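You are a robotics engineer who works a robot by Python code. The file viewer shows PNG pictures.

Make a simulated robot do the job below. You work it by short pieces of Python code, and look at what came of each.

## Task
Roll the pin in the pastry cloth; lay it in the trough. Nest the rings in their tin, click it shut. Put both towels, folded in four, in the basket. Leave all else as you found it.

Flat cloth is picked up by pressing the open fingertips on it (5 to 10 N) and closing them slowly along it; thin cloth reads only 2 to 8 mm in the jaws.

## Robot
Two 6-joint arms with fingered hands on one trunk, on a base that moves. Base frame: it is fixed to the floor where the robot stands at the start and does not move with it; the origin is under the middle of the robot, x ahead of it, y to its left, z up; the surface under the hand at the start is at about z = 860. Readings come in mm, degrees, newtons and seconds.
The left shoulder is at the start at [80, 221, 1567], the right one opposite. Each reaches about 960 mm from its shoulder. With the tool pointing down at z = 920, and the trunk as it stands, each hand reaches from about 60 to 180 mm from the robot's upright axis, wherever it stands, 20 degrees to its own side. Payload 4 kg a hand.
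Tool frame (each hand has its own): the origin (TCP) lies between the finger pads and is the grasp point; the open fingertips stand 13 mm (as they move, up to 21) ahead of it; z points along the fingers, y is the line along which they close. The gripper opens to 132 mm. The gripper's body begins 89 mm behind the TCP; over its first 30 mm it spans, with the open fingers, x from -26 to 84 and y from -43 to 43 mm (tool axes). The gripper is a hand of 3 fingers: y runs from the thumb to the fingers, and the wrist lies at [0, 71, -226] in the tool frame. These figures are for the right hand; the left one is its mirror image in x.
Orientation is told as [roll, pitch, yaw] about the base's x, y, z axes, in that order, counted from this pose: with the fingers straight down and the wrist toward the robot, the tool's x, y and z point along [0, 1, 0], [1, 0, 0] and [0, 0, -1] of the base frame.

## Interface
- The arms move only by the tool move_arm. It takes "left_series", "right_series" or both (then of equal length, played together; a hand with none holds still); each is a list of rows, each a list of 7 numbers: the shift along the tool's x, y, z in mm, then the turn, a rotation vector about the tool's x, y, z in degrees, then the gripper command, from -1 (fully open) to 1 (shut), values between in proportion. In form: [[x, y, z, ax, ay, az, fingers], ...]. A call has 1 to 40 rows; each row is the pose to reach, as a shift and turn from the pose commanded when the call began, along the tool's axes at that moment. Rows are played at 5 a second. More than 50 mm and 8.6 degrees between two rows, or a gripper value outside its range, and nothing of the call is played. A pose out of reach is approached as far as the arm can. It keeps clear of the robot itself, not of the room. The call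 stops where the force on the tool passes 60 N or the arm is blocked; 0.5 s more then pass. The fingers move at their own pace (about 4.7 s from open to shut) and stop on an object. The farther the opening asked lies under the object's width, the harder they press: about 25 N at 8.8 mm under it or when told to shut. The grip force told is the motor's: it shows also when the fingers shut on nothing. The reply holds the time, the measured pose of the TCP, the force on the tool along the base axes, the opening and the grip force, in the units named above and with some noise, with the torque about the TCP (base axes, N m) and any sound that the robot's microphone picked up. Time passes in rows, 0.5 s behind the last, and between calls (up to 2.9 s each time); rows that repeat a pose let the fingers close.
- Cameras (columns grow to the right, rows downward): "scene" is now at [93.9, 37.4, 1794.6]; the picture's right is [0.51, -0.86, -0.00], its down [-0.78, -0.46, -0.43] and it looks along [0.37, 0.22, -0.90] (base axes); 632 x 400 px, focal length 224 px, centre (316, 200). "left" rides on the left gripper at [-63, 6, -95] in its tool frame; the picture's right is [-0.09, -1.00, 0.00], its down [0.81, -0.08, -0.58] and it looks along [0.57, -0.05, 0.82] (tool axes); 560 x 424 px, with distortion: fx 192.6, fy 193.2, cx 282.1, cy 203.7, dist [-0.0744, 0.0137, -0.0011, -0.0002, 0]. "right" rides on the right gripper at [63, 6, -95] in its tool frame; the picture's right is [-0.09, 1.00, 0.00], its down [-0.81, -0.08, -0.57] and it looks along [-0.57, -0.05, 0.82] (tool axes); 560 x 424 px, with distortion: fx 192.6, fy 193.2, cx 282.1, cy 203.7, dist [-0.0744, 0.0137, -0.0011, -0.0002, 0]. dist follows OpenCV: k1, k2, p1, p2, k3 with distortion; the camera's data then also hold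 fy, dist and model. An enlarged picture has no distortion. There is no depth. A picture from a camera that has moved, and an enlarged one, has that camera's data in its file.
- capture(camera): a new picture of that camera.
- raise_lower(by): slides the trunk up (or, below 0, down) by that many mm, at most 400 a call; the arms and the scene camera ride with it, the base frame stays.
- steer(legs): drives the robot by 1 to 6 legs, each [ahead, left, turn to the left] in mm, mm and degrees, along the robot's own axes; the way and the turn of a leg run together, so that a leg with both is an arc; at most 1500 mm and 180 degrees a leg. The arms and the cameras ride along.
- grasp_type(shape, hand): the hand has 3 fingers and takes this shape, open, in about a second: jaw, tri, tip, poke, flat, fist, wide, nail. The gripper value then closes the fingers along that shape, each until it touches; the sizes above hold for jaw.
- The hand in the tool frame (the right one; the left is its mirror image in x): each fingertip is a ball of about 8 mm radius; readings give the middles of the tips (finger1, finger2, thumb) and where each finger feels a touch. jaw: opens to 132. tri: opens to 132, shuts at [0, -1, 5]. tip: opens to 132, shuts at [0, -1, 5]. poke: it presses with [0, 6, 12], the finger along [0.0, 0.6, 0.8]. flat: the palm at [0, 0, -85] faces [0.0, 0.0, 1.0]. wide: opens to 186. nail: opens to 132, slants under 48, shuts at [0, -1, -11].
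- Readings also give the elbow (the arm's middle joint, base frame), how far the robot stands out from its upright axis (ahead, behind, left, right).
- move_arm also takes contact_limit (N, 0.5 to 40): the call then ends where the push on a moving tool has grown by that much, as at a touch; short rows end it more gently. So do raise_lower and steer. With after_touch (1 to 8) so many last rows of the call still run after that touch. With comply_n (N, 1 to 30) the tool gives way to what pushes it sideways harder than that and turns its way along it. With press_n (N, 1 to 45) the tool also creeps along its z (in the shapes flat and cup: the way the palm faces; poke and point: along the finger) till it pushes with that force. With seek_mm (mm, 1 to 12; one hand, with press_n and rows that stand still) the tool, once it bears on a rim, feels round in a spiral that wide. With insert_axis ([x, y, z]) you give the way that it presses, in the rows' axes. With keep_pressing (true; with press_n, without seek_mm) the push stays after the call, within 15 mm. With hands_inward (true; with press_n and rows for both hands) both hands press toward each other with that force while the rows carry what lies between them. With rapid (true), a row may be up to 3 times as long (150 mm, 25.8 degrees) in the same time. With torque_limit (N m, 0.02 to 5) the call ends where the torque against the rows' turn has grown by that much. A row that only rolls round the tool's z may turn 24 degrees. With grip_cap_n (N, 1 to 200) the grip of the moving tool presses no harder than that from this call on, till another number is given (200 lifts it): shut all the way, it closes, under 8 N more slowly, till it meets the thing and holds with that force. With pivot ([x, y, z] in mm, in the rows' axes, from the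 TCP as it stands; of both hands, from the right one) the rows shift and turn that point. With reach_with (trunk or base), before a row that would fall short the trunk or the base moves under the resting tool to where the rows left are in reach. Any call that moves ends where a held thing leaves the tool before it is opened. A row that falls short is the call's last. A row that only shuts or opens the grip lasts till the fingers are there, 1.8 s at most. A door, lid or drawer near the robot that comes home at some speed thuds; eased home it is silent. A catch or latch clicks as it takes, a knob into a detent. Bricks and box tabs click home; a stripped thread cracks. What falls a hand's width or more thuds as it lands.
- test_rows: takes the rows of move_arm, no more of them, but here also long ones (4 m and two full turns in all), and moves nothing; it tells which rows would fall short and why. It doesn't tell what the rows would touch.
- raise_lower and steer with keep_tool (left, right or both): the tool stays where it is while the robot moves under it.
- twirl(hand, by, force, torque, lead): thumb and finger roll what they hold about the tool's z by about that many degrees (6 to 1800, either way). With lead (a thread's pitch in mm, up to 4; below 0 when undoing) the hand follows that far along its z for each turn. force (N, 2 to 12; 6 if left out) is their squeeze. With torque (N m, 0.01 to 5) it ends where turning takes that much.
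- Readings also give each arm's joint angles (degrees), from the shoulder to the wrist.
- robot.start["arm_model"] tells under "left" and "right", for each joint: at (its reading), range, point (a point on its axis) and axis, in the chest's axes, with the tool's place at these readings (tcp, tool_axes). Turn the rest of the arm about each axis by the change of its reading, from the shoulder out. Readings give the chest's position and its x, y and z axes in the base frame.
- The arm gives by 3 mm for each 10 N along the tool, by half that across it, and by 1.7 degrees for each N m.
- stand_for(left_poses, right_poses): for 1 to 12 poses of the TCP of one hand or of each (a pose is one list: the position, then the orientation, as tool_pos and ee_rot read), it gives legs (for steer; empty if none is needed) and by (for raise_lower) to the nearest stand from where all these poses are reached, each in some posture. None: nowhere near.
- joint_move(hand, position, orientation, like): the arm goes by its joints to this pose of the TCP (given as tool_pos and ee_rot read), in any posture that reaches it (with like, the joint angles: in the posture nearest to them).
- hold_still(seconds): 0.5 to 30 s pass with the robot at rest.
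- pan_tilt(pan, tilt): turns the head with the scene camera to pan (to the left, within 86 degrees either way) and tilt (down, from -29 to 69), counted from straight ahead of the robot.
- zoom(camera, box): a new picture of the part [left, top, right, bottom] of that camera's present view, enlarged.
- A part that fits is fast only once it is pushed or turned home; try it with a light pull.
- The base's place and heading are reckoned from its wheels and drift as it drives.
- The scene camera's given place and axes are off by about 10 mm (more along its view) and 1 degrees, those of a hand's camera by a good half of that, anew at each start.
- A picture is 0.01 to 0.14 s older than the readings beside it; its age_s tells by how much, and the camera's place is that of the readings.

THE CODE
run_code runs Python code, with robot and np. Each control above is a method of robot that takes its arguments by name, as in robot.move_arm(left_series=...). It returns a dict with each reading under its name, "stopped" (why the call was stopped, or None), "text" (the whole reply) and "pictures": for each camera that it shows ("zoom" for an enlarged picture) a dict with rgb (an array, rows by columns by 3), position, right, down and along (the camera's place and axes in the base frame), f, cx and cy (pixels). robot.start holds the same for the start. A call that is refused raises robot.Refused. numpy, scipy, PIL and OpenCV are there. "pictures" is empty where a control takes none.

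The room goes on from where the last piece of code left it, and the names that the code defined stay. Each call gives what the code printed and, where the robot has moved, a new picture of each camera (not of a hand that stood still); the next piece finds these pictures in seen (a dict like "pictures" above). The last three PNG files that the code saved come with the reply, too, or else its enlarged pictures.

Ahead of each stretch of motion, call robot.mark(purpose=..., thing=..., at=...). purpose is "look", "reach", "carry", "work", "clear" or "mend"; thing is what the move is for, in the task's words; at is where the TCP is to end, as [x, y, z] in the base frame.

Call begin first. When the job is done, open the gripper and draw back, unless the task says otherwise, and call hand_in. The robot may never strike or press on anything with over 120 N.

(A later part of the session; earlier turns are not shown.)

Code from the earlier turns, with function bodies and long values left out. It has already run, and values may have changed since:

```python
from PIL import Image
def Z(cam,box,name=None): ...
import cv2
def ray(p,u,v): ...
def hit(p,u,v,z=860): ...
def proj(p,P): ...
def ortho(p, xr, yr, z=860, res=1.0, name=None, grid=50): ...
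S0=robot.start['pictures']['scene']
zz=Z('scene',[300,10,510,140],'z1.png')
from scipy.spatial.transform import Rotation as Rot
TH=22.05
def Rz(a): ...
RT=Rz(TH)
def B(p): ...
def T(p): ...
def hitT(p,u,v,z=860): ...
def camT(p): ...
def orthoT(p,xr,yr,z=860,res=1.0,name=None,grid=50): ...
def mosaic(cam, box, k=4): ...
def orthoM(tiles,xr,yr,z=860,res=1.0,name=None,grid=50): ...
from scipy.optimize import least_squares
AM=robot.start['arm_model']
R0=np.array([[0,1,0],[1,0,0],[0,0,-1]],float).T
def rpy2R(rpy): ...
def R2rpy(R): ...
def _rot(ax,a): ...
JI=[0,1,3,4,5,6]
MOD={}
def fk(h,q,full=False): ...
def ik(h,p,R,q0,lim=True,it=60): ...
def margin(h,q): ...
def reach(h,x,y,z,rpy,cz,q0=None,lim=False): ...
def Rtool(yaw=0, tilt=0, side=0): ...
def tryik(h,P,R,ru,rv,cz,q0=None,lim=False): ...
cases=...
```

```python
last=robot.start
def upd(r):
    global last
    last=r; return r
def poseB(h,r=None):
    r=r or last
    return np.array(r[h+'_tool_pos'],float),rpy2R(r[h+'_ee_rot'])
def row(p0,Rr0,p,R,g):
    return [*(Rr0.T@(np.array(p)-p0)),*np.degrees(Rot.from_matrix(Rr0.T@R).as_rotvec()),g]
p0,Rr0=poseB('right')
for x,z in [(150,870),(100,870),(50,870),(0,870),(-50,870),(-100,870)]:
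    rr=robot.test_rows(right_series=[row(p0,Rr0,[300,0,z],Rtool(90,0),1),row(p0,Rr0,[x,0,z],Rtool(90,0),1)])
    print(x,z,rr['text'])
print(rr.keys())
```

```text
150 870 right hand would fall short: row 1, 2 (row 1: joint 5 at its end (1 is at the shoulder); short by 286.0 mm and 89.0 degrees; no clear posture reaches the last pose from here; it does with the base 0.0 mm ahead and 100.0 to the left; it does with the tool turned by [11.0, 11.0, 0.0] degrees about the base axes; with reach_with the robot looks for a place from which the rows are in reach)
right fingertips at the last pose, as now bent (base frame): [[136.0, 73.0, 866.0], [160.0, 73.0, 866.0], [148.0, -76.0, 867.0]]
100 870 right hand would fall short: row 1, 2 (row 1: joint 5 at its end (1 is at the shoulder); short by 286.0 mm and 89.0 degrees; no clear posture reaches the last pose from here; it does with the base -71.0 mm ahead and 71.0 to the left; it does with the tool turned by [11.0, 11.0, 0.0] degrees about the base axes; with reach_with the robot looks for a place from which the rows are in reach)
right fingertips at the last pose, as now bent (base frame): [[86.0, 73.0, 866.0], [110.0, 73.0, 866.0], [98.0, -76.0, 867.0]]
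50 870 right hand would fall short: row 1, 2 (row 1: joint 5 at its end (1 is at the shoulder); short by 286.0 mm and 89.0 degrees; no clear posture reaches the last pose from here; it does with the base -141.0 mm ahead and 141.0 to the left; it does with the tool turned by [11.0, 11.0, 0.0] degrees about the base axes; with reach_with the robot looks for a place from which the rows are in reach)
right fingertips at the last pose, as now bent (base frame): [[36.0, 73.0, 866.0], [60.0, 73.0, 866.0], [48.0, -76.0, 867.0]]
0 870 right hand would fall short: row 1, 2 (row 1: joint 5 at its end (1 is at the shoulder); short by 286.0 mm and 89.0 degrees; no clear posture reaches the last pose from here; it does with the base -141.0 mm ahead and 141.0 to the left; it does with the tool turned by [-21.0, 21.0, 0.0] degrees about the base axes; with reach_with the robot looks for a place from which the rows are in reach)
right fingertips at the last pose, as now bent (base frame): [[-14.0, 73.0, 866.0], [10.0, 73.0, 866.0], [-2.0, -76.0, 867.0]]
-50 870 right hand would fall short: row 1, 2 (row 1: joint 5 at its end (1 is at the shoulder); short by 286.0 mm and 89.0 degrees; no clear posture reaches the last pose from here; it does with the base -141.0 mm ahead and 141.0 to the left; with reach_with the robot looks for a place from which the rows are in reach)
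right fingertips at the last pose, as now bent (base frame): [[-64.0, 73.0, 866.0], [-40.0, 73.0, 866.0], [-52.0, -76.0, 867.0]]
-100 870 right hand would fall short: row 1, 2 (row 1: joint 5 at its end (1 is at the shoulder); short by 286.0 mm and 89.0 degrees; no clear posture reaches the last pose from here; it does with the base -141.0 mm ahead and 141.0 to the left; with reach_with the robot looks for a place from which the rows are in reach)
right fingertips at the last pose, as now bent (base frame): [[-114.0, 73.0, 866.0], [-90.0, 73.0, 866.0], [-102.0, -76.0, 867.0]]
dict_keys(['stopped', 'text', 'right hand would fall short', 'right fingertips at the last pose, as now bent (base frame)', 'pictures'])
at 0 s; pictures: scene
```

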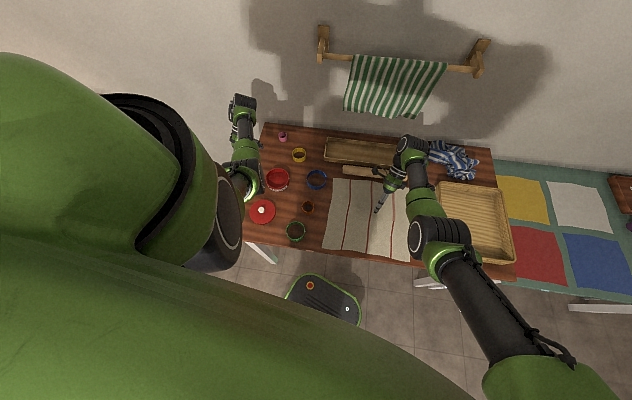

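```python
def probe(h,poses):
    p0,Rr0=poseB(h)
    rr=robot.test_rows(**{h+'_series':[row(p0,Rr0,p,R,1) for p,R in poses]})
    return rr['text'].split('\n')[0]
pre=[([560,0,977],Rtool(0,25)),([400,-130,900],Rtool(0,25))]
for P,Rr in [([200,-130,873],(0,0)),([200,-130,873],(0,2)),([200,-130,873],(0,4)),([200,-130,873],(0,8)),([170,-130,873],(0,0)),([140,-130,873],(0,0)),([100,-130,873],(0,0)),
             ([250,0,870],(0,15)),([200,0,870],(0,15)),([150,0,870],(0,15)),([100,0,870],(0,15)),([50,0,870],(0,15)),([0,0,870],(0,15))]:
    q,e=reach('right',*P,R2rpy(Rtool(*Rr)),1567)
    print(P,Rr,q,probe('right',pre+[(P,Rtool(Rr[0],20)),(P,Rtool(*Rr))]))
```

```text
[200, -130, 873] (0, 0) [ -26.1  -23.6  101.2   18.  -113.8   28. ] right hand would fall short: row 1 (row 1: joint 5 at its end (1 is at the shoulder); short by 16.0 mm and 24.0 degrees; another posture of the arm reaches the last pose; with reach_with the robot looks for a place from which the rows are in reach)
[200, -130, 873] (0, 2) [ -27.1  -24.7  102.3   17.5 -111.7   28.6] right hand would fall short: row 1 (row 1: joint 5 at its end (1 is at the shoulder); short by 16.0 mm and 24.0 degrees; another posture of the arm reaches the last pose; with reach_with the robot looks for a place from which the rows are in reach)
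[200, -130, 873] (0, 4) [ -28.1  -25.8  103.4   17.1 -109.6   29.3] right hand would fall short: row 1 (row 1: joint 5 at its end (1 is at the shoulder); short by 16.0 mm and 24.0 degrees; another posture of the arm reaches the last pose; with reach_with the robot looks for a place from which the rows are in reach)
[200, -130, 873] (0, 8) [ -30.5  -28.   105.2   16.2 -105.1   30.9] right hand would fall short: row 1 (row 1: joint 5 at its end (1 is at the shoulder); short by 16.0 mm and 24.0 degrees; another posture of the arm reaches the last pose; with reach_with the robot looks for a place from which the rows are in reach)
[170, -130, 873] (0, 0) [ -30.2  -27.4  103.5   20.3 -111.1   31.6] right hand would fall short: row 1 (row 1: joint 5 at its end (1 is at the shoulder); short by 16.0 mm and 24.0 degrees; another posture of the arm reaches the last pose; with reach_with the robot looks for a place from which the rows are in reach)
[140, -130, 873] (0, 0) [ -35.6  -31.   105.5   23.1 -107.6   36.1] right hand would fall short: row 1 (row 1: joint 5 at its end (1 is at the shoulder); short by 16.0 mm and 24.0 degrees; another posture of the arm reaches the last pose; with reach_with the robot looks for a place from which the rows are in reach)
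[100, -130, 873] (0, 0) [ -46.1  -35.2  107.4   28.2 -101.1   44.4] right hand would fall short: row 1 (row 1: joint 5 at its end (1 is at the shoulder); short by 16.0 mm and 24.0 degrees; another posture of the arm reaches the last pose; with reach_with the robot looks for a place from which the rows are in reach)
[250, 0, 870] (0, 15) [-51.3 -13.   94.5  19.5 -97.5  51.1] right hand would fall short: row 1 (row 1: joint 5 at its end (1 is at the shoulder); short by 16.0 mm and 24.0 degrees; another posture of the arm reaches the last pose; with reach_with the robot looks for a place from which the rows are in reach)
[200, 0, 870] (0, 15) [-60.  -17.2  98.   21.6 -93.8  59. ] right hand would fall short: row 1 (row 1: joint 5 at its end (1 is at the shoulder); short by 16.0 mm and 24.0 degrees; another posture of the arm reaches the last pose; with reach_with the robot looks for a place from which the rows are in reach)
[150, 0, 870] (0, 15) [-70.6 -20.2 100.3  23.6 -89.1  68.3] right hand would fall short: row 1 (row 1: joint 5 at its end (1 is at the shoulder); short by 16.0 mm and 24.0 degrees; another posture of the arm reaches the last pose; with reach_with the robot looks for a place from which the rows are in reach)
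[100, 0, 870] (0, 15) [-82.7 -21.9 101.5  25.1 -83.7  79. ] right hand would fall short: row 1 (row 1: joint 5 at its end (1 is at the shoulder); short by 16.0 mm and 24.0 degrees; another posture of the arm reaches the last pose; with reach_with the robot looks for a place from which the rows are in reach)
[50, 0, 870] (0, 15) [-95.5 -22.1 101.6  25.6 -78.3  90.5] right hand would fall short: row 1 (row 1: joint 5 at its end (1 is at the shoulder); short by 16.0 mm and 24.0 degrees; another posture of the arm reaches the last pose; with reach_with the robot looks for a place from which the rows are in reach)
[0, 0, 870] (0, 15) [-107.8  -20.6  100.6   25.   -73.5  102. ] right hand would fall short: row 1, 3, 4 (row 1: joint 5 at its end (1 is at the shoulder); short by 16.0 mm and 24.0 degrees; no clear posture reaches the last pose from here; it does with the base -71.0 mm ahead and 71.0 to the left; with reach_with the robot looks for a place from which the rows are in reach)
at 0 s; pictures: scene
```

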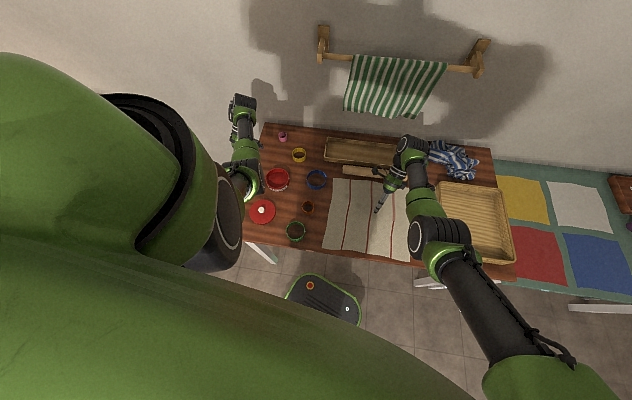

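```python
def hitU(p,u,v,U):
    o,d=ray(camT(p),u,v); return o+d*(U-o[0])/d[0]
for U in (975,990):
    print('plate',hitU(zz,54,48,U),hitU(zz,88,50,U),hitU(zz,86,133,U),hitU(zz,540,91,U),hitU(zz,575,95,U))
for U in (850,870,890,910):
    print(U,'rail',hitU(zz,70,144,U),hitU(zz,530,187,U),'towel',hitU(zz,162,140,U),hitU(zz,443,166,U),hitU(zz,128,306,U),hitU(zz,346,333,U))
```

```text
plate [ 975.   121.7 1353.8] [ 975.    82.3 1354.7] [ 975.    79.9 1261.8] [ 975.  -420.8 1351.6] [ 975.  -458.7 1350.5]
plate [ 990.   123.8 1346.3] [ 990.    83.7 1347.1] [ 990.    81.3 1252.6] [ 990. -428. 1344.] [ 990.  -466.6 1342.9]
850 rail [ 850.    85.6 1324.5] [ 850.  -408.3 1324.1] towel [ 850.   -14.5 1337.9] [ 850.  -311.1 1337.6] [ 850.    -2.1 1109.1] [ 850.  -302.6 1102.9]
870 rail [ 870.    87.9 1312. ] [ 870.  -419.2 1311.5] towel [ 870.   -14.9 1325.8] [ 870.  -319.4 1325.4] [ 870.    -2.2 1090.8] [ 870.  -310.7 1084.4]
890 rail [ 890.    90.2 1299.4] [ 890.  -430.1 1299. ] towel [ 890.   -15.2 1313.6] [ 890.  -327.7 1313.2] [ 890.    -2.2 1072.5] [ 890.  -318.8 1065.9]
910 rail [ 910.    92.5 1286.9] [ 910.  -440.9 1286.4] towel [ 910.   -15.6 1301.4] [ 910.  -335.9 1301. ] [ 910.    -2.2 1054.2] [ 910.  -326.8 1047.5]
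at 0 s; pictures: none, as the robot has not moved
```

```python
def robT(r=None):
    x,y,hd=(r or last)['robot x, y, heading']; p=T([x,y,0]); return np.array([p[0],p[1],hd-TH])
def leg_to(u,v,hdT=0):
    x,y,hd=last['robot x, y, heading']
    tgt=B([u,v,0]); d=Rz(hd).T@(tgt-np.array([x,y,0])); th=np.radians(hdT+TH-hd)
    if abs(th)<1e-4: return [d[0],d[1],0.0]
    V=np.array([[np.sin(th)/th,-(1-np.cos(th))/th],[(1-np.cos(th))/th,np.sin(th)/th]])
    a=np.linalg.solve(V,d[:2]); return [float(a[0]),float(a[1]),float(np.degrees(th))]
def mark(purpose,thing,atT): robot.mark(purpose=purpose,thing=thing,at=[float(x) for x in B(atT)])
lg=leg_to(140,-165); print(lg)
mark('reach','pin',(686,-187,881))
r=upd(robot.steer(legs=[lg])); print(r['text']); print(robT())
r=upd(robot.pan_tilt(pan=0,tilt=60))
```

```text
[169.12196275093328, -140.07134127484926, 21.85]
time_s: 2.7
left_tool_pos: [379.0, 610.4, 977.2]
left_ee_rot: [-0.2, 0.1, 21.9]
left_contact_force: [0.2, 0.2, 0.4]
left_torque: [-0.02, 0.05, 0.0]
left_finger_gap: 131.8
left_gripper_force: 0.0
left_shape: jaw
left_fingertips: [[-12.2, 73.5, 4.6], [12.2, 73.8, 5.3], [0.2, -75.9, 3.9]]
left_joint angles: [40.8, 31.8, 0.0, 54.0, -27.7, -115.4, -46.2]
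left_elbow: [288.0, 334.0, 1268.0]
right_tool_pos: [710.8, 118.6, 977.0]
right_ee_rot: [-0.1, 0.1, 21.9]
right_contact_force: [0.0, 0.2, 0.2]
right_torque: [-0.04, 0.0, 0.0]
right_finger_gap: 131.8
right_gripper_force: 0.1
right_shape: jaw
right_fingertips: [[11.9, 74.6, 4.6], [-12.5, 74.1, 5.1], [0.3, -74.7, 3.8]]
right_joint angles: [-22.8, 40.8, 0.0, 38.0, 16.0, -115.6, 24.9]
right_elbow: [541.0, -88.0, 1308.0]
trunk travel left (down, up): [-819.0, 21.0]
robot x, y, heading: [188.3, -103.7, 21.7]
stands out: [700.0, 290.0, 650.0, 310.0]
chest position: [192.4, -101.0, 1566.7]
chest axes: [[0.9282, 0.3721, -0.0024], [-0.3721, 0.9282, -0.002], [0.0015, 0.0027, 1.0]]
head pan, tilt: [30.5, 64.4]
[ 135.6 -166.8   -0.4]
at 4 s; pictures: scene, right, left
```

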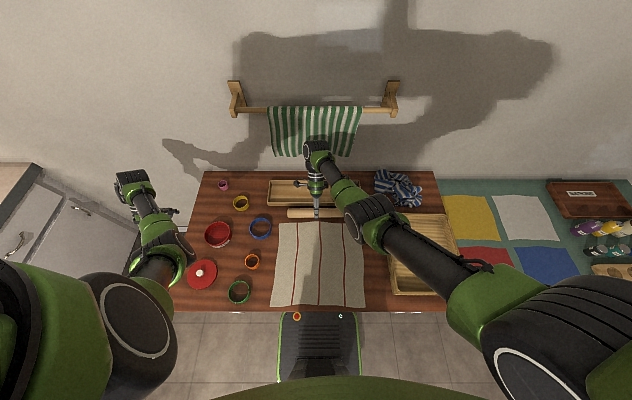

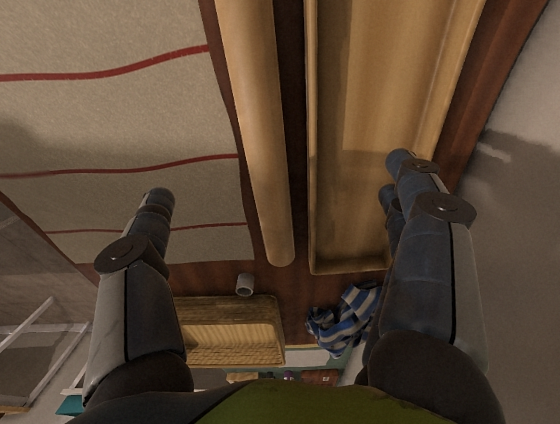

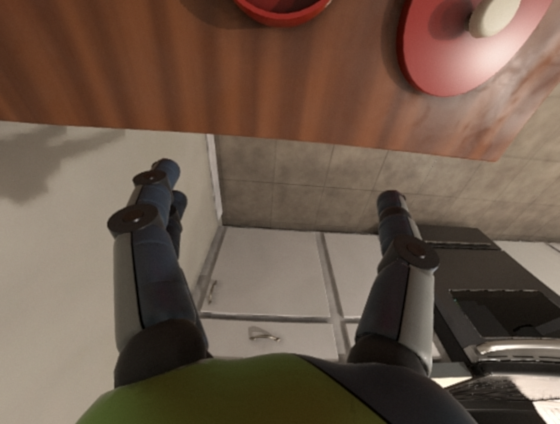

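```python
P1={k:dict(v) for k,v in seen.items()}
z1=Z('right',[170,200,350,336],'z1.png'); zR1=z1
tiles1=mosaic('scene',[170,150,470,320],4)
orthoM(tiles1,(250,1030),(-850,500),name='o1.png')
orthoT(P1['right'],(250,1030),(-700,0),name='o2.png');
```

```text
at 4 s; pictures: z1.png, o1.png, o2.png
```

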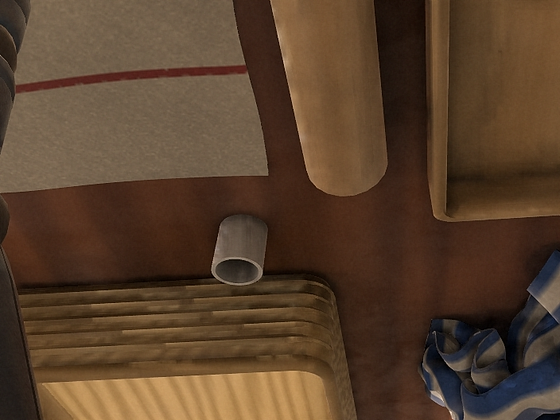

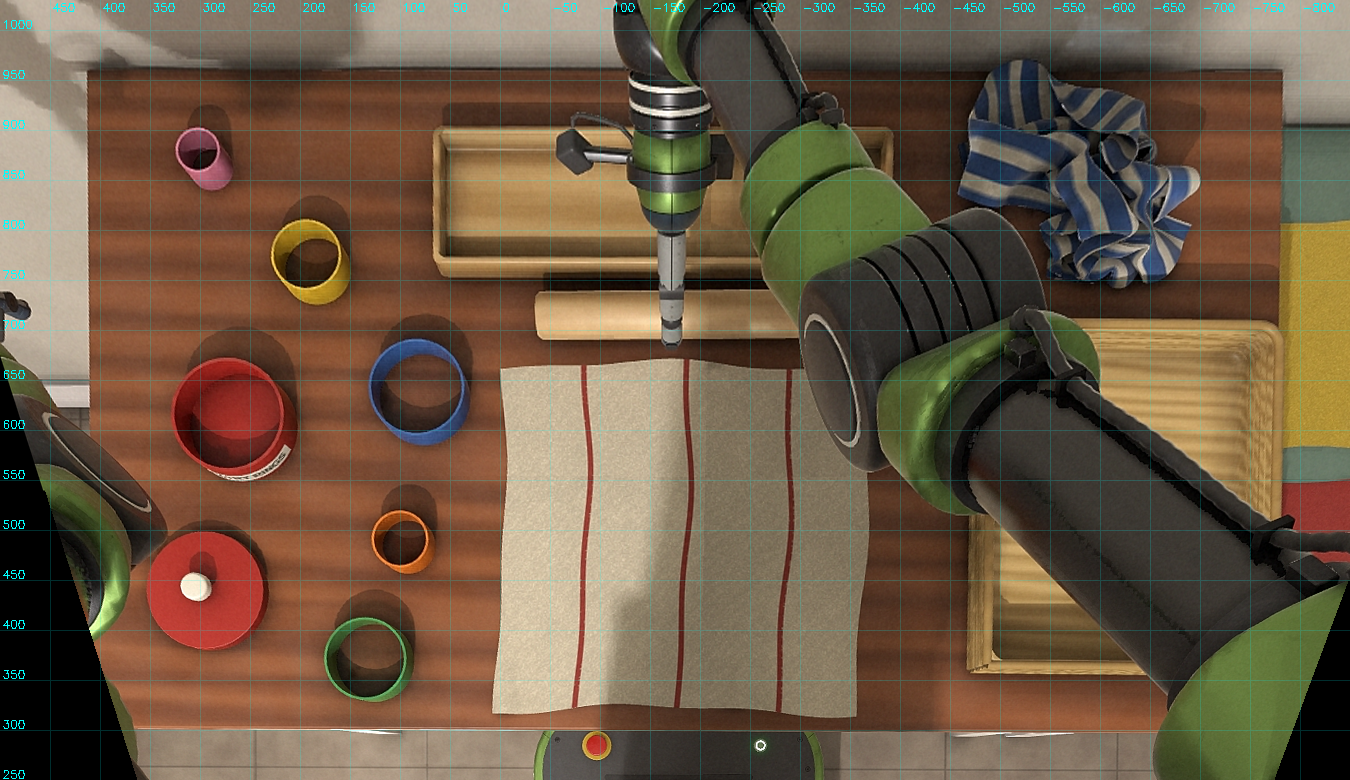

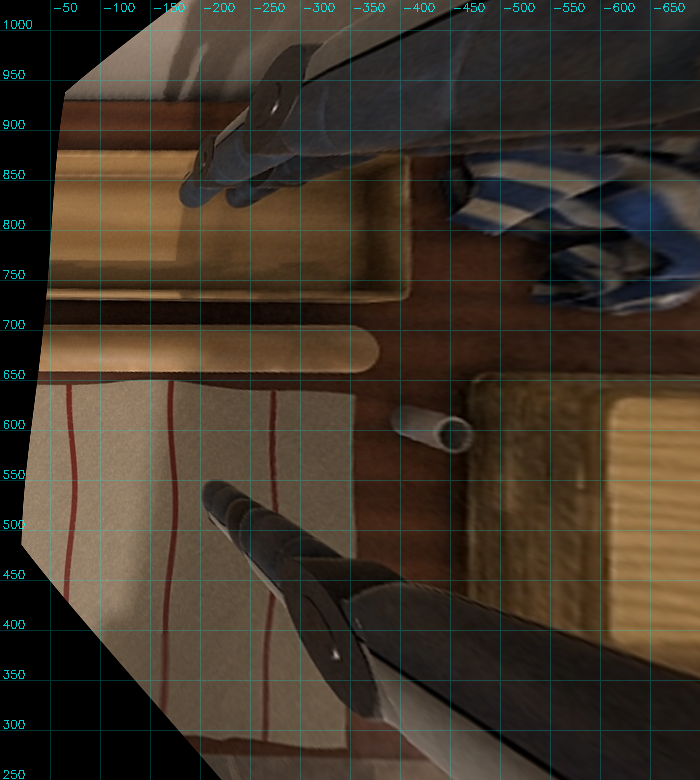

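```python
def tipsB(h,r=None):
    r=r or last; p,R=poseB(h,r); return p+np.array(r[h+'_fingertips'])@R.T
def drawtips(p,pts,rad=8,scale=1,col=(0,255,0)):
    im=np.ascontiguousarray(cv2.resize(p['rgb'],None,fx=scale,fy=scale,interpolation=cv2.INTER_CUBIC))
    for P in pts:
        d=P-p['position'];D=np.linalg.norm(d);d/=D
        a=np.cross(d,[0.3,0.2,1]);a/=np.linalg.norm(a);b=np.cross(d,a)
        t=np.linspace(0,2*np.pi,24,endpoint=False)
        uv=proj(p,P+rad*(np.outer(np.cos(t),a)+np.outer(np.sin(t),b)))
        for u,v in uv: cv2.circle(im,(int(round((u+.0)*scale)),int(round((v+.0)*scale))),1,col,-1)
    return im
def zoomat(cam,P,k=6,pic=None):
    pic=pic or seen[cam]; H,W=pic['rgb'].shape[:2]
    u,v=proj(pic,P)[0]; w=W/k;hh=H/k
    l=np.clip(u-w/2,0,W-w);t=np.clip(v-hh/2,0,H-hh)
    return robot.zoom(camera=cam,box=[float(l),float(t),float(l+w),float(t+hh)])['pictures']['zoom']
ims=[];TZ={}
for h in('right','left'):
    tp=tipsB(h)
    a=zoomat(h,(tp[0]+tp[1])/2,6,P1[h]);b=zoomat(h,tp[2],6,P1[h]);TZ[h]=(a,b,tp)
    f=lambda p:dict(p,rgb=np.clip(p['rgb']*1.6,0,255).astype(np.uint8))
    ims.append(np.hstack([drawtips(f(a),tp),drawtips(f(b),tp)]))
Image.fromarray(np.vstack(ims)).save('t1.png')
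a=zoomat('scene',tipsB('right')[2],6,P1['scene']);b=zoomat('scene',tipsB('left')[2],6,P1['scene']);TZ['scene']=(a,b)
Image.fromarray(np.hstack([drawtips(a,tipsB('right')),drawtips(b,tipsB('left'))])).save('t2.png')
```

```text
at 4 s; pictures: t1.png, t2.png
```

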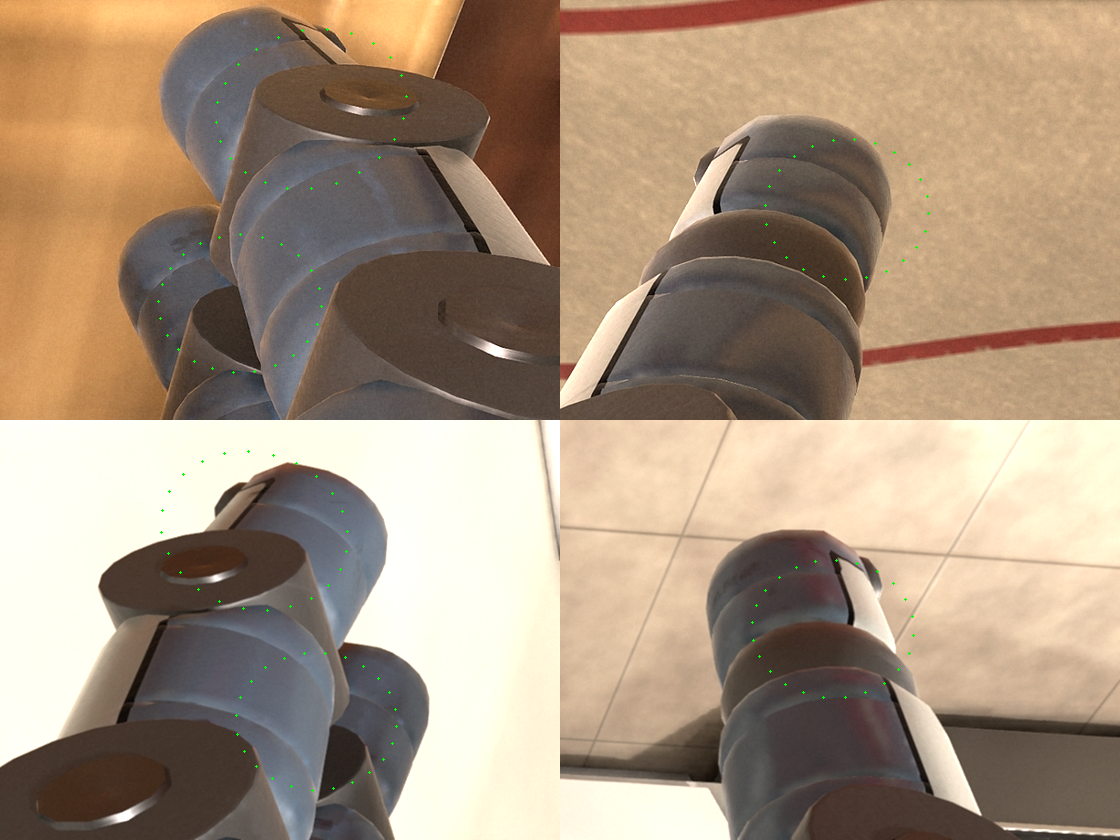

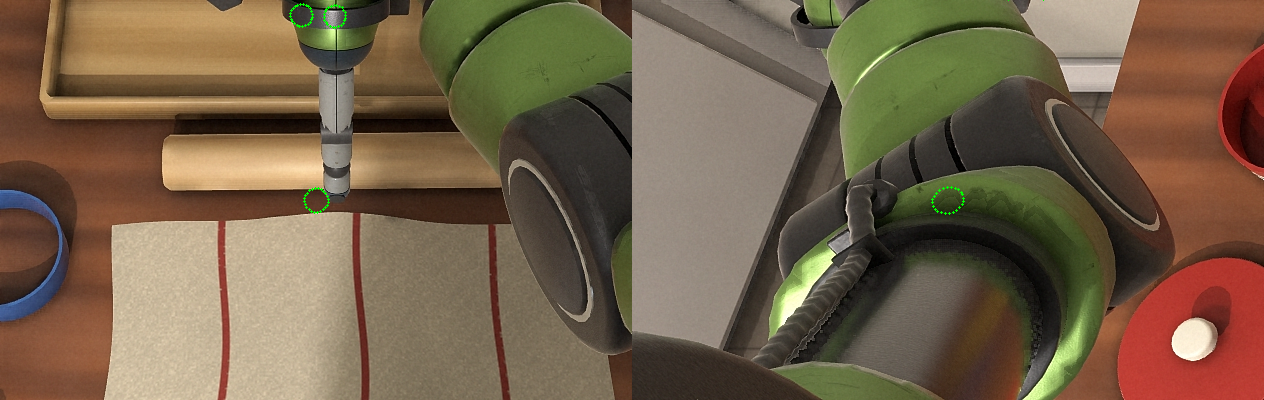

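```python
CAL={c:np.zeros(6) for c in('scene','right','left')}
def corr(p,cam,cal=None):
    c=CAL[cam] if cal is None else cal
    M=np.array([p['right'],p['down'],p['along']],float).T
    U,_,Vt=np.linalg.svd(M);M=U@Vt
    q=dict(p);q['position']=np.array(p['position'])+M@c[:3]
    M2=M@Rot.from_rotvec(np.radians(c[3:])).as_matrix()
    q['right'],q['down'],q['along']=M2.T
    return q
OBS=[]  # (cam,pic,stand,uv,pid or fixed base point,sigma_px)
def strip(p): return {k:v for k,v in p.items() if k!='rgb'}
def addO(cam,pic,stand,d,smm=1.5):
    for pid,(u,v) in d.items():
        P=B([u,v,860]); uv=proj(pic,P)[0]
        s=np.linalg.norm(proj(pic,P+[1,0,0])[0]-uv)+np.linalg.norm(proj(pic,P+[0,1,0])[0]-uv)
        OBS.append((cam,strip(pic),stand,uv,pid,smm*s/2))
addO('scene',S0,0,dict(FL=(668,0),s1f=(672,-84),s2f=(678,-187),NL=(322,8),s1n=(327,-74),s2n=(329,-177),s3n=(323,-279),NR=(318,-357),tFL=(971,414),tFR=(968,-785)))
addO('scene',P1['scene'],1,dict(FL=(661,-1),s1f=(665,-84),s2f=(671,-186),s3f=(661,-289),NL=(317,7),s1n=(322,-75),s2n=(323,-178),s3n=(318,-279),NR=(314,-356),tFL=(960,412),tFR=(959,-783)))
addO('right',robot.start['pictures']['right'],0,dict(s2f=(652,-169),s1n=(306,-55),s2n=(306,-159),s3n=(299,-262),NR=(294,-342)))
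addO('right',P1['right'],1,dict(s1f=(645,-69),s2f=(650,-170),s3f=(639,-274),FR=(635,-355),s3n=(288,-265),NR=(282,-346)))
def addTip(cam,pic,stand,P,duv,s): OBS.append((cam,strip(pic),stand,proj(pic,P)[0]+np.array(duv),np.array(P),s))
a,b,tp=TZ['right']; addTip('right',a,1,tp[0],(-54,-20),10);addTip('right',a,1,tp[1],(-40,-26),10);addTip('right',b,1,tp[2],(-38,-24),10)
a,b,tp=TZ['left']; addTip('left',a,1,tp[1],(40,12),10);addTip('left',a,1,tp[0],(33,-5),10);addTip('left',b,1,tp[2],(-46,-25),10)
addTip('scene',TZ['scene'][0],1,tipsB('right')[2],(21,-14),2)
pp,RR=poseB('right',robot.start);tb=pp+RR@np.array([0.3,-74.7,3.8])
OBS.append(('scene',strip(S0),0,proj(S0,B([521,-209,860]))[0],tb,0.5))
def drift(P,d,c): return (P-c)@Rz(d[2]).T+c+np.array([d[0],d[1],0])
def BA(ref,zoff={},verbose=True):
    pids=sorted({o[4] for o in OBS if isinstance(o[4],str)}); st=sorted({o[2] for o in OBS}-{ref})
    init={}
    for o in OBS:
        if isinstance(o[4],str): init[o[4]]=hit(corr(o[1],o[0]),*o[3],860+zoff.get(o[4],0))[:2]
    x0=np.r_[CAL['scene'],CAL['right'],CAL['left'],0,np.zeros(3*len(st)),np.concatenate([init[k] for k in pids])]
    c=B([140,-165,0])
    def res(x):
        cal=dict(scene=x[:6],right=x[6:12],left=x[12:18]);zt=860+x[18]
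        D={s:x[19+3*i:22+3*i] for i,s in enumerate(st)};D[ref]=np.zeros(3);n=19+3*len(st)
        R_=[x[:6]/[7,7,12,.8,.8,.8],x[6:12]/[4,4,7,.5,.5,.5],x[12:18]/[4,4,7,.5,.5,.5],[(zt-ZT0)/ZTs]]+[D[s]/[8,8,.6] for s in st]
        for cam,pic,s,uv,pid,sg in OBS:
            if isinstance(pid,str):
                i=pids.index(pid);P=drift(np.r_[x[n+2*i:n+2*i+2],zt+zoff.get(pid,0)],D[s],c)
            else: P=pid
            R_.append((proj(corr(pic,cam,cal[cam]),P)[0]-uv)/sg)
        return np.concatenate(R_)
    s=least_squares(res,x0,loss='soft_l1',f_scale=2);x=s.x
    CAL['scene'],CAL['right'],CAL['left']=x[:6],x[6:12],x[12:18]
    n=19+3*len(st);pts={k:T(np.r_[x[n+2*i:n+2*i+2],860+x[18]]) for i,k in enumerate(pids)}
    if verbose:
        with np.printoptions(precision=2): print(CAL,'zt',860+x[18],'drift',x[19:n].reshape(-1,3),'rms',np.sqrt(np.mean(s.fun**2)))
        sd=np.sqrt(np.diag(np.linalg.inv(s.jac.T@s.jac)));print('sd',sd[:19])
        print({k:v[:2].round(1).tolist() for k,v in pts.items()})
    return pts,x
ZT0,ZTs=860,5
pts,x=BA(1,dict(tFL=-2,tFR=-2))
```

```text
{'scene': array([-8.16, -4.53, -0.59, -0.9 , -0.33,  0.13]), 'right': array([ 2.76,  3.41, -0.98,  0.36,  0.74,  0.03]), 'left': array([ 0.55,  1.43, -7.51, -0.04,  0.04,  0.4 ])} zt 863.6184198361344 drift [[ 2.28  0.58 -0.02]] rms 0.5032237711980341
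sd [4.  4.8 3.8 0.3 0.2 0.2 1.  0.9 1.  0.3 0.2 0.2 1.5 1.3 1.3 0.5 0.5 0.4 1.7]
{'FL': [646.9, 12.5], 'FR': [642.8, -353.2], 'NL': [305.8, 20.7], 'NR': [302.4, -342.2], 's1f': [650.6, -70.5], 's1n': [310.9, -61.1], 's2f': [655.8, -171.6], 's2n': [312.3, -163.5], 's3f': [646.3, -273.7], 's3n': [306.6, -264.4], 'tFL': [944.2, 422.3], 'tFR': [938.5, -759.1]}
at 4 s; pictures: none, as the robot has not moved
```

```python
ZT=862.5
def C(cam,p=None): return corr(p if p is not None else seen[cam],cam)
def tri(obs):
    A=np.zeros((3,3));b=np.zeros(3)
    for p,u,v in obs:
        o,d=ray(p,u,v);M=np.eye(3)-np.outer(d,d);A+=M;b+=M@o
    X=np.linalg.solve(A,b);return T(X)
t1=[corr(t,'scene') for t in tiles1]
a=orthoM(t1,(620,920),(-430,110),z=ZT+21,res=0.5,grid=20)
b=orthoT(C('right',P1['right']),(620,920),(-430,110),z=ZT+21,res=0.5,grid=20)
Image.fromarray(np.vstack([a,b])).save('o1.png')
print(T(C('right',P1['right'])['position']),T(t1[0]['position']))
```

```text
[ 712.1  -96.6 1075. ] [ 249.8 -158.1 1802.7]
at 4 s; pictures: o1.png
```

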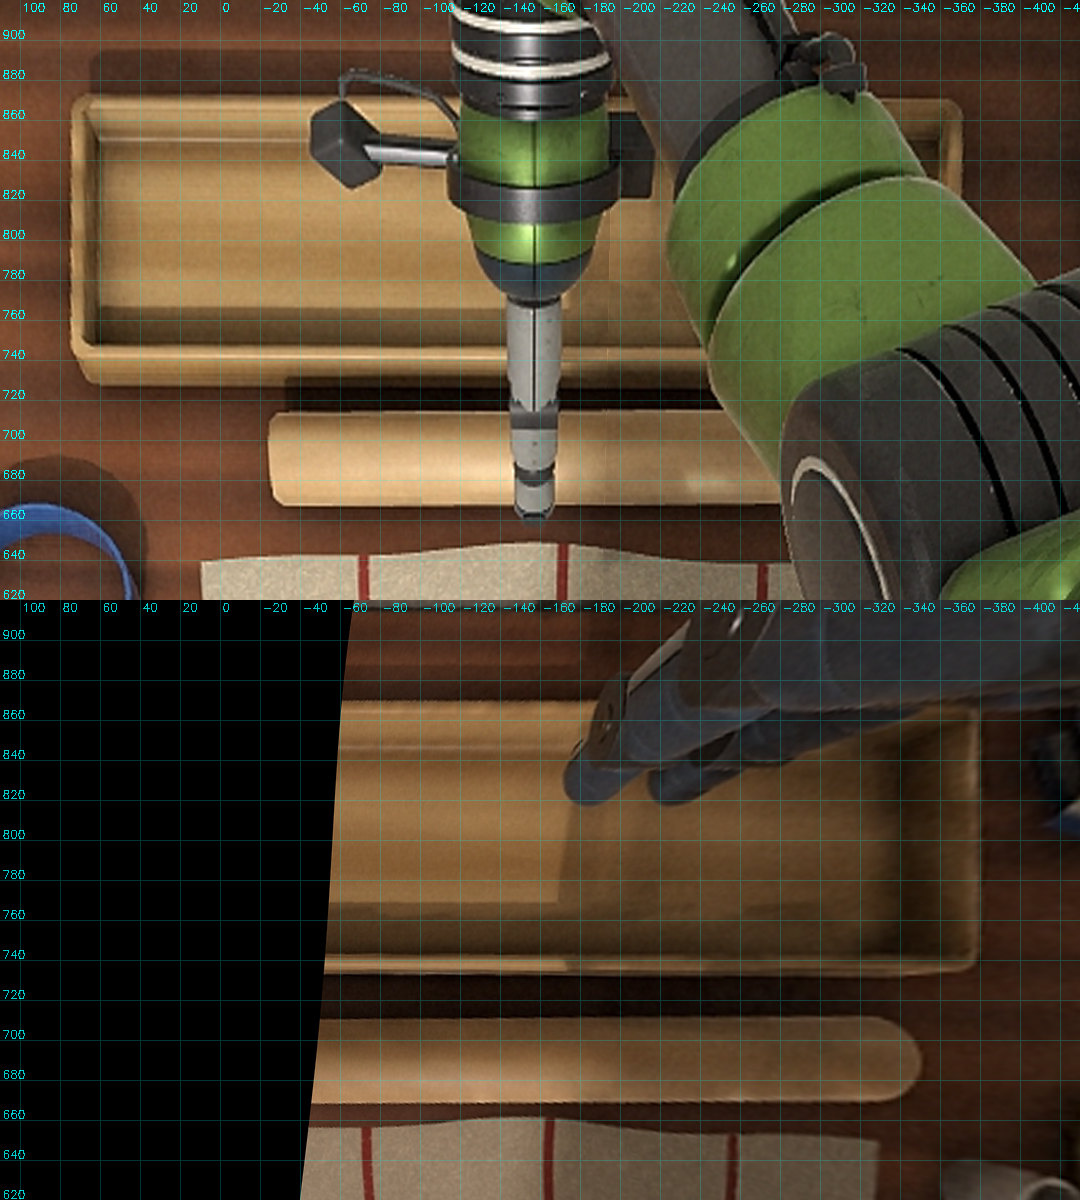

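```python
from scipy.interpolate import PchipInterpolator, CubicHermiteSpline
def poseT(h,r=None):
    p,R=poseB(h,r); return T(p),RT.T@R
def chestT(r=None):
    r=r or last; A=np.array(r['chest axes']).T; U,_,Vt=np.linalg.svd(A)
    return T(r['chest position']),RT.T@(U@Vt)
def qnow(h): return np.array(last[h+'_joint angles'])[JI]
def ikT(h,P,R,q0=None,dz=0,lim=False):
    c,A=chestT(); return ik(h,A.T@(np.array(P,float)-c-[0,0,dz]),A.T@R,qnow(h) if q0 is None else q0,lim)
def fkT(h,q,full=False):
    c,A=chestT(); o=fk(h,q,full)
    return (A@o[0]+c,A@o[1])+((o[2]@A.T+c,) if full else ())
GAP={'left':132.,'right':132.}; GMAX={'left':132.,'right':132.}
def g2c(h,g): return float(np.clip(1-2*g/GMAX[h],-1,1))
def _pch(ts,Y):
    Y=np.array(Y,float);d=PchipInterpolator(ts,Y,axis=0).derivative()(ts);d[0]=0;d[-1]=0
    return CubicHermiteSpline(ts,Y,d,axis=0)
def plan(left=None,right=None,v=170,w=30,joint=(),tmin=None,start=None,verbose=True):
    """keys: (P,R,gap) ; None entries keep the former. v may be a list per segment."""
    K={h:k for h,k in(('left',left),('right',right)) if k}
    n=len(next(iter(K.values())));vs=v if isinstance(v,(list,tuple)) else [v]*n
    KK={}
    for h,ks in K.items():
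        P,R=poseT(h) if not start or h not in start else start[h];g=GAP[h];L=[(P,R,g)]
        for k in ks:
            k=k or (None,None,None)
            P=P if k[0] is None else np.array(k[0],float);R=R if k[1] is None else k[1];g=g if k[2] is None else k[2];L.append((P,R,g))
        KK[h]=L
    dt=np.zeros(n)
    for h,L in KK.items():
        for i in range(n):
            dt[i]=max(dt[i],np.linalg.norm(L[i+1][0]-L[i][0])/vs[i],np.degrees(Rot.from_matrix(L[i+1][1]@L[i][1].T).magnitude())/w,abs(L[i+1][2]-L[i][2])/27,0.2,(tmin[i] if tmin else 0))
    for it in range(30):
        nr=np.maximum(1,np.ceil(dt/0.2-1e-6)).astype(int);ts=np.r_[0,np.cumsum(nr)];tt=np.arange(ts[-1]+1)
        out={};bad=np.zeros(n,bool)
        for h,L in KK.items():
            G=np.interp(tt,ts,[k[2] for k in L])
            jm=joint is True or h in joint
            if jm:
                qs=[];q=qnow(h)
                for P,R,g in L:
                    q,e=ikT(h,P,R,q);qs.append(q)
                    if e>1 and it==0: print('IK miss',h,P,e)
                F=[fkT(h,q) for q in _pch(ts,qs)(tt)];Ps=np.array([f[0] for f in F]);Rs=np.array([f[1] for f in F])
            else:
                Ps=_pch(ts,[k[0] for k in L])(tt)
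                ang=np.r_[0,np.cumsum([Rot.from_matrix(L[i+1][1]@L[i][1].T).magnitude()+1e-6 for i in range(n)])]
                from scipy.spatial.transform import Slerp
                Rs=Slerp(ang,Rot.from_matrix([k[1] for k in L]))(np.clip(_pch(ts,ang)(tt),0,ang[-1])).as_matrix()
            dp=np.linalg.norm(np.diff(Ps,axis=0),axis=1);da=np.degrees(Rot.from_matrix(Rs[1:]@Rs[:-1].transpose(0,2,1)).magnitude())
            for j in np.where((dp>47)|(da>8.1))[0]: bad[np.searchsorted(ts,j,side='right')-1]=True
            out[h]=(Ps,Rs,G)
        if not bad.any():break
        dt[bad]=(nr[bad]+1)*0.2
    if verbose: check(out,ts)
    return out
def check(out,ts=None):
    for h,(Ps,Rs,G) in out.items():
        q=qnow(h);ms=[];Q=[];E=[];W=[]
        for P,R in zip(Ps,Rs):
            q,e=ikT(h,P,R,q);Q.append(q);E.append(e);ms.append(margin(h,q));W.append(fkT(h,q,True)[2][4])
        Q=np.array(Q);j=int(np.argmin(ms[1:]))+1;W=np.array(W)
        print(h,'rows',len(Ps)-1,'keys',None if ts is None else ts[1:].tolist(),'min margin %.1f at %d'%(ms[j],j),Q[j],'ikerr %.1f'%max(E),'max dq %.0f'%np.abs(np.diff(Q,axis=0)).max(),'end q',Q[-1],'zmin %.0f'%Ps[:,2].min(),'wrist umax %.0f zmin %.0f'%(W[:,0].max(),W[:,2].min()))
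def series(out,a=0,b=None):
    d={}
    for h,(Ps,Rs,G) in out.items():
        d[h+'_series']=[[float(x) for x in row(Ps[a],Rs[a],Ps[i],Rs[i],g2c(h,G[i]))] for i in range(a+1,(len(Ps)-1 if b is None else b)+1)]
    return d
def test(out):
    n=len(next(iter(out.values()))[0])-1;st=int(np.ceil(n/40))
    d=series(out);idx=list(range(n-1,-1,-st))[::-1]
    t=robot.test_rows(**{k:[v[i] for i in idx] for k,v in d.items()})['text']
    print('\n'.join(l for l in t.split('\n') if 'fingertips' not in l))
def show(r=None,hs=('left','right')):
    r=r or last
    for h in hs:
        P,R=poseT(h,r)
        print(' ',h,'T',P,'z-axis',(R[:,2]*100).round(),'F',np.array(r[h+'_contact_force'])@RT,'gap',r[h+'_finger_gap'],'grip',r[h+'_gripper_force'],'q',qnow(h))
    extra={k:v for k,v in r.items() if k not in robot.start and k not in('pictures',)}
    print('  t',r['time_s'],'chest z',r['chest position'][2],'stopped',r['stopped'],extra)
def run(out,hold=0,**kw):
    if hold:
        out={h:tuple(np.concatenate([x]+[x[-1:]]*hold) for x in o) for h,o in out.items()}
    n=len(next(iter(out.values()))[0])-1;k=int(np.ceil(n/40));cuts=np.linspace(0,n,k+1).round().astype(int)
    for a,b in zip(cuts[:-1],cuts[1:]):
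        r=upd(robot.move_arm(**series(out,a,b),**kw))
        for h in out: GAP[h]=float(out[h][2][b])
        if r['stopped']: break
    show(r,tuple(out));return r
def tcp_for(Ptip,R,ahead): return np.array(Ptip,float)-ahead*R[:,2]
Rp=Rtool(0,15); Pg=tcp_for((688.5,-177,ZT+21),Rp,10.5)
o=plan(right=[(Pg-50*Rp[:,2],Rtool(0,13),54),(Pg,Rp,52)],left=[((420,150,960),Rtool(0,18),60),((380,85,950),Rtool(0,18),44)],v=[170,60],joint=True)
test(o)
print(o['right'][0][::2]); print(o['left'][0][::2])
```

```text
left rows 22 keys [15, 22] min margin 0.4 at 1 [  40.6   32.1   52.7  -27.3 -114.6  -45.5] ikerr 0.0 max dq 6 end q [  11.9  -33.8  122.2   -4.6 -109.9  -12.5] zmin 935 wrist umax 652 zmin 1170
right rows 22 keys [15, 22] min margin 0.9 at 1 [ -22.8   42.2   35.    15.7 -114.1   24.4] ikerr 0.0 max dq 3 end q [-24.1  26.7  49.5  10.  -99.1  23.5] zmin 894 wrist umax 775 zmin 1130
left hand would fall short: row 16, 17, 18, 19, 20, 21, 22 (row 16: the arm would meet the robot's body; short by 14.0 mm and 0.0 degrees; another posture of the arm reaches the last pose; with reach_with the robot looks for a place from which the rows are in reach)
[[ 703.9 -157.3  976.8]
 [ 702.7 -157.8  974.2]
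 [ 699.2 -159.5  967.7]
 [ 693.6 -162.2  959.7]
 [ 686.6 -165.8  952.4]
 [ 679.4 -170.   946.9]
 [ 673.7 -173.9  943.7]
 [ 671.7 -176.5  942.2]
 [ 675.2 -177.   939.1]
 [ 681.  -176.5  922.3]
 [ 684.8 -176.6  902.8]
 [ 685.8 -177.   893.6]]
[[581.  423.2 977.1]
 [578.4 414.  970.7]
 [569.6 388.1 956.1]
 [552.4 348.4 941.9]
 [526.4 299.5 935.5]
 [494.  248.3 939.7]
 [460.4 201.5 951. ]
 [431.3 164.2 960. ]
 [410.9 136.8 957.7]
 [395.9 111.  953.7]
 [384.6  92.2 951. ]
 [380.   85.  950. ]]
at 4 s; pictures: scene
```

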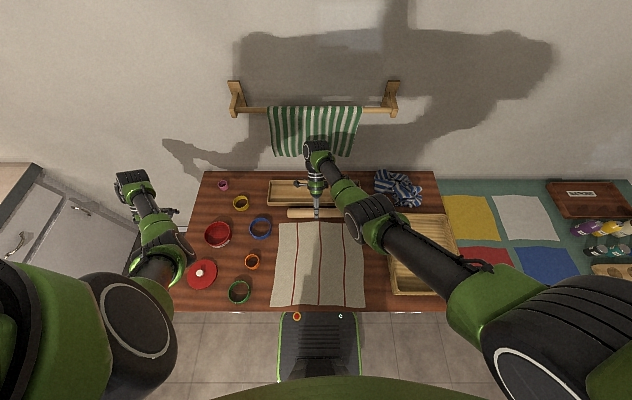

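```python
o=plan(right=[(Pg-40*Rp[:,2]+[4,0,0],Rtool(0,12),54),(Pg,Rp,52)],v=[170,60],joint=True)
mark('reach','pin',Pg)
r=run(o)
```

```text
right rows 19 keys [15, 19] min margin 0.9 at 1 [ -22.8   42.2   35.    15.7 -114.1   24.4] ikerr 0.0 max dq 3 end q [-24.1  26.7  49.5  10.  -99.1  23.5] zmin 894 wrist umax 775 zmin 1130
  right T [ 684.5 -177.4  894.6] z-axis [ 26.   0. -97.] F [-0.2 -0.3  0.4] gap 51.5 grip 0.0 q [ -24.    25.3   52.2   10.2 -100.2   23.6]
  t 9.1 chest z 1566.7 stopped None {"right joints allow a turn about the tool's z of": [140.0, -200.0]}
at 9 s; pictures: scene, right
```

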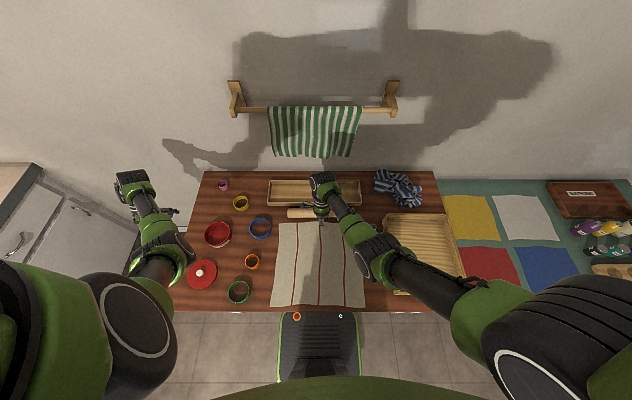

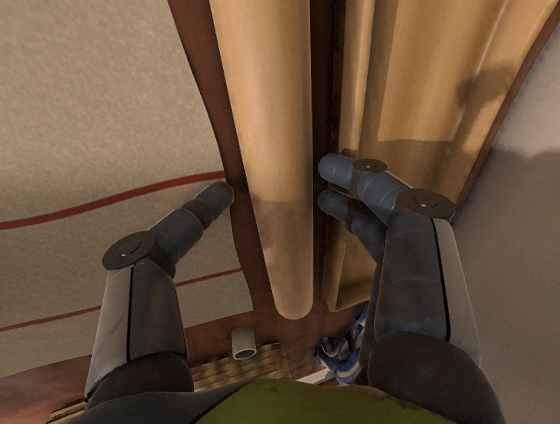

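```python
print(last['text'])
def grip(h,gap,n=2,**kw):
    d={}
    for hh in ([h] if isinstance(h,str) else h):
        d[hh+'_series']=[[0,0,0,0,0,0,g2c(hh,gap)]]*n; GAP[hh]=gap
    r=upd(robot.move_arm(**d,**kw)); show(r,[h] if isinstance(h,str) else h); return r
P,R=poseT('right')
o=plan(right=[(Pg+[1,0,-2],Rp,42),(None,None,30)],verbose=False)
r=run(o,hold=1)
print(r['right_fingertips'],[ (k,v) for k,v in r.items() if 'touch' in k])
```

```text
time_s: 9.1
left_tool_pos: [379.8, 610.3, 977.2]
left_ee_rot: [-0.1, 0.1, 21.8]
left_contact_force: [-0.3, 0.9, 0.1]
left_torque: [-0.13, -0.05, 0.02]
left_finger_gap: 131.8
left_gripper_force: 0.1
left_shape: jaw
left_fingertips: [[-12.2, 73.5, 4.6], [12.2, 73.8, 5.3], [0.2, -75.9, 3.9]]
left_joint angles: [40.8, 31.8, 0.0, 53.9, -27.6, -115.4, -46.2]
left_elbow: [288.0, 334.0, 1268.0]
right_tool_pos: [701.0, 92.5, 894.6]
right_ee_rot: [0.2, -14.9, 21.9]
right_contact_force: [-0.1, -0.4, 0.4]
right_torque: [0.02, 0.0, 0.04]
right_finger_gap: 51.5
right_gripper_force: 0.0
right_shape: jaw
right_fingertips: [[11.3, 34.2, 4.8], [-11.9, 33.8, 5.4], [-0.6, -35.1, 4.0]]
right_joint angles: [-24.0, 25.3, 0.0, 52.2, 10.2, -100.2, 23.6]
right_elbow: [482.0, -141.0, 1244.0]
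right joints allow a turn about the tool's z of: [140.0, -200.0]
trunk travel left (down, up): [-819.0, 21.0]
robot x, y, heading: [188.4, -103.7, 21.7]
stands out: [620.0, 290.0, 650.0, 310.0]
chest position: [193.1, -101.4, 1566.7]
chest axes: [[0.9282, 0.372, -0.0027], [-0.372, 0.9282, -0.0015], [0.0019, 0.0024, 1.0]]
head pan, tilt: [0.0, 60.0]
  right T [ 686.5 -177.8  891.7] z-axis [ 26.  -1. -97.] F [ 0.9 -0.4  0.4] gap 36.5 grip 18.8 q [-24.1  26.1  50.3   9.8 -99.4  23.7]
  t 11.2 chest z 1566.7 stopped None {'left_mean force': [-0.33, 0.79, 0.27], 'right_mean force': [0.65, 0.02, 0.86], 'right_touch': [[12.2, 21.8, 6.2], [-11.8, 22.2, 7.0], [0.1, -18.1, 4.9]], "right joints allow a turn about the tool's z of": [140.0, -200.0]}
[[12.4, 27.4, 4.6], [-12.5, 26.9, 5.1], [-0.2, -23.9, 3.4]] [('right_touch', [[12.2, 21.8, 6.2], [-11.8, 22.2, 7.0], [0.1, -18.1, 4.9]])]
at 11 s; pictures: scene, right
```

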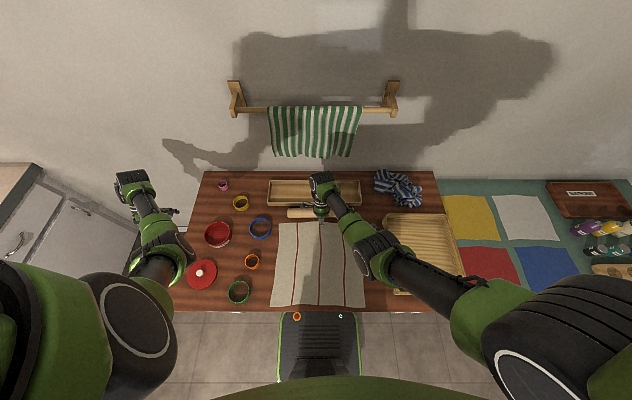

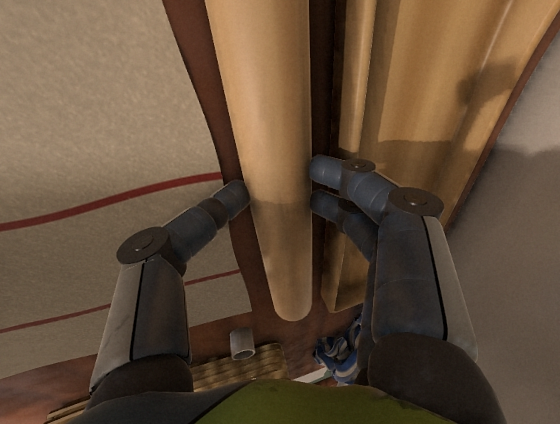

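```python
P,R=poseT('right');Pl=np.array([447.5,-166.8,894.5])
o=plan(right=[(P+[-8,0,26],None,None),(Pl+[25,0,24],None,None),(Pl+[0,0,2],None,None)],
       left=[((575,395,968),Rtool(0,2),112),((490,150,952),Rtool(0,14),66),((470,110,945),Rtool(0,15),48)],v=[60,140,50],joint=('left',))
test(o)
```

```text
left rows 19 keys [4, 14, 19] min margin -5.1 at 14 [  19.1  -12.   107.6   -9.5 -120.1  -21.9] ikerr 0.0 max dq 6 end q [  12.7  -17.2  110.8   -6.  -118.   -14.2] zmin 945 wrist umax 652 zmin 1180
right rows 19 keys [4, 14, 19] min margin 4.5 at 11 [ -35.     1.6   88.3   14.7 -110.5   37.5] ikerr 0.0 max dq 5 end q [ -43.1   -7.1   93.8   17.1 -105.2   44.8] zmin 892 wrist umax 697 zmin 1128
left hand would fall short: row 3, 4, 5, 6, 7, 8, 9, 10, 11, 12, 13, 14, 15, 16, 17, 18, 19 (row 3: joint 5 at its end (1 is at the shoulder); short by 10.0 mm and 1.0 degrees; no clear posture reaches the last pose from here; it does with the base 71.0 mm ahead and 71.0 to the left; it does with the tool turned by [13.0, -6.0, 3.0] degrees about the base axes; with reach_with the robot looks for a place from which the rows are in reach)
at 11 s; pictures: scene
```

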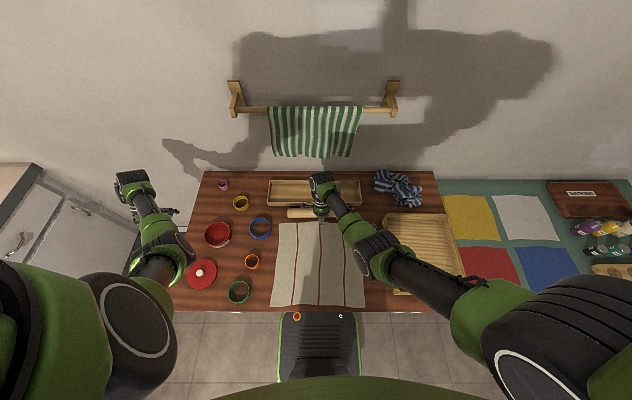

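```python
def autoR(h,P,yaw=0,t0=0,m=5,side=0,dz=0):
    for t in np.arange(t0,90,1.):
        R=Rtool(yaw,t,side);q,e=ikT(h,P,R,dz=dz)
        if e<1 and margin(h,q)>=m: return R
    print('no tilt for',h,P);return Rtool(yaw,t0,side)
def test(out,pr=True):
    n=len(next(iter(out.values()))[0])-1;st=int(np.ceil(n/40))
    d=series(out);idx=list(range(n-1,-1,-st))[::-1]
    t=robot.test_rows(**{k:[v[i] for i in idx] for k,v in d.items()})['text']
    ok='fall short' not in t
    if pr and not ok: print('\n'.join(l for l in t.split('\n') if 'fingertips' not in l))
    return ok
qe,_=ikT('left',(470,110,945),Rtool(0,24));q0=ikT('left',*poseT('left'))[0]
k1=fkT('left',q0+(qe-q0)*0.12);k2=fkT('left',q0+(qe-q0)*0.85);print(k1[0],k2[0])
o=plan(right=[(P+[-8,0,26],None,None),(Pl+[25,0,24],None,None),(Pl+[0,0,2],None,None)],
       left=[(*k1,112),(*k2,66),((470,110,945),Rtool(0,24),48)],v=[60,140,50],joint=('left',))
if test(o) and o['left'][0][:,2].min()>930:
    mark('carry','pin',Pl); r=run(o,hold=2)
```

```text
[585.4 382.6 953.6] [502.9 147.4 925.3]
left rows 19 keys [4, 13, 19] min margin 0.5 at 1 [  40.4   32.2   52.5  -27.2 -114.5  -45.3] ikerr 0.0 max dq 6 end q [  14.7  -22.8  114.7   -4.1 -107.4  -15.2] zmin 912 wrist umax 652 zmin 1148
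right rows 19 keys [4, 13, 19] min margin 4.5 at 10 [ -34.4    2.4   87.3   14.4 -110.5   36.9] ikerr 0.0 max dq 6 end q [ -43.1   -7.1   93.8   17.1 -105.2   44.8] zmin 892 wrist umax 697 zmin 1128
at 11 s; pictures: scene
```

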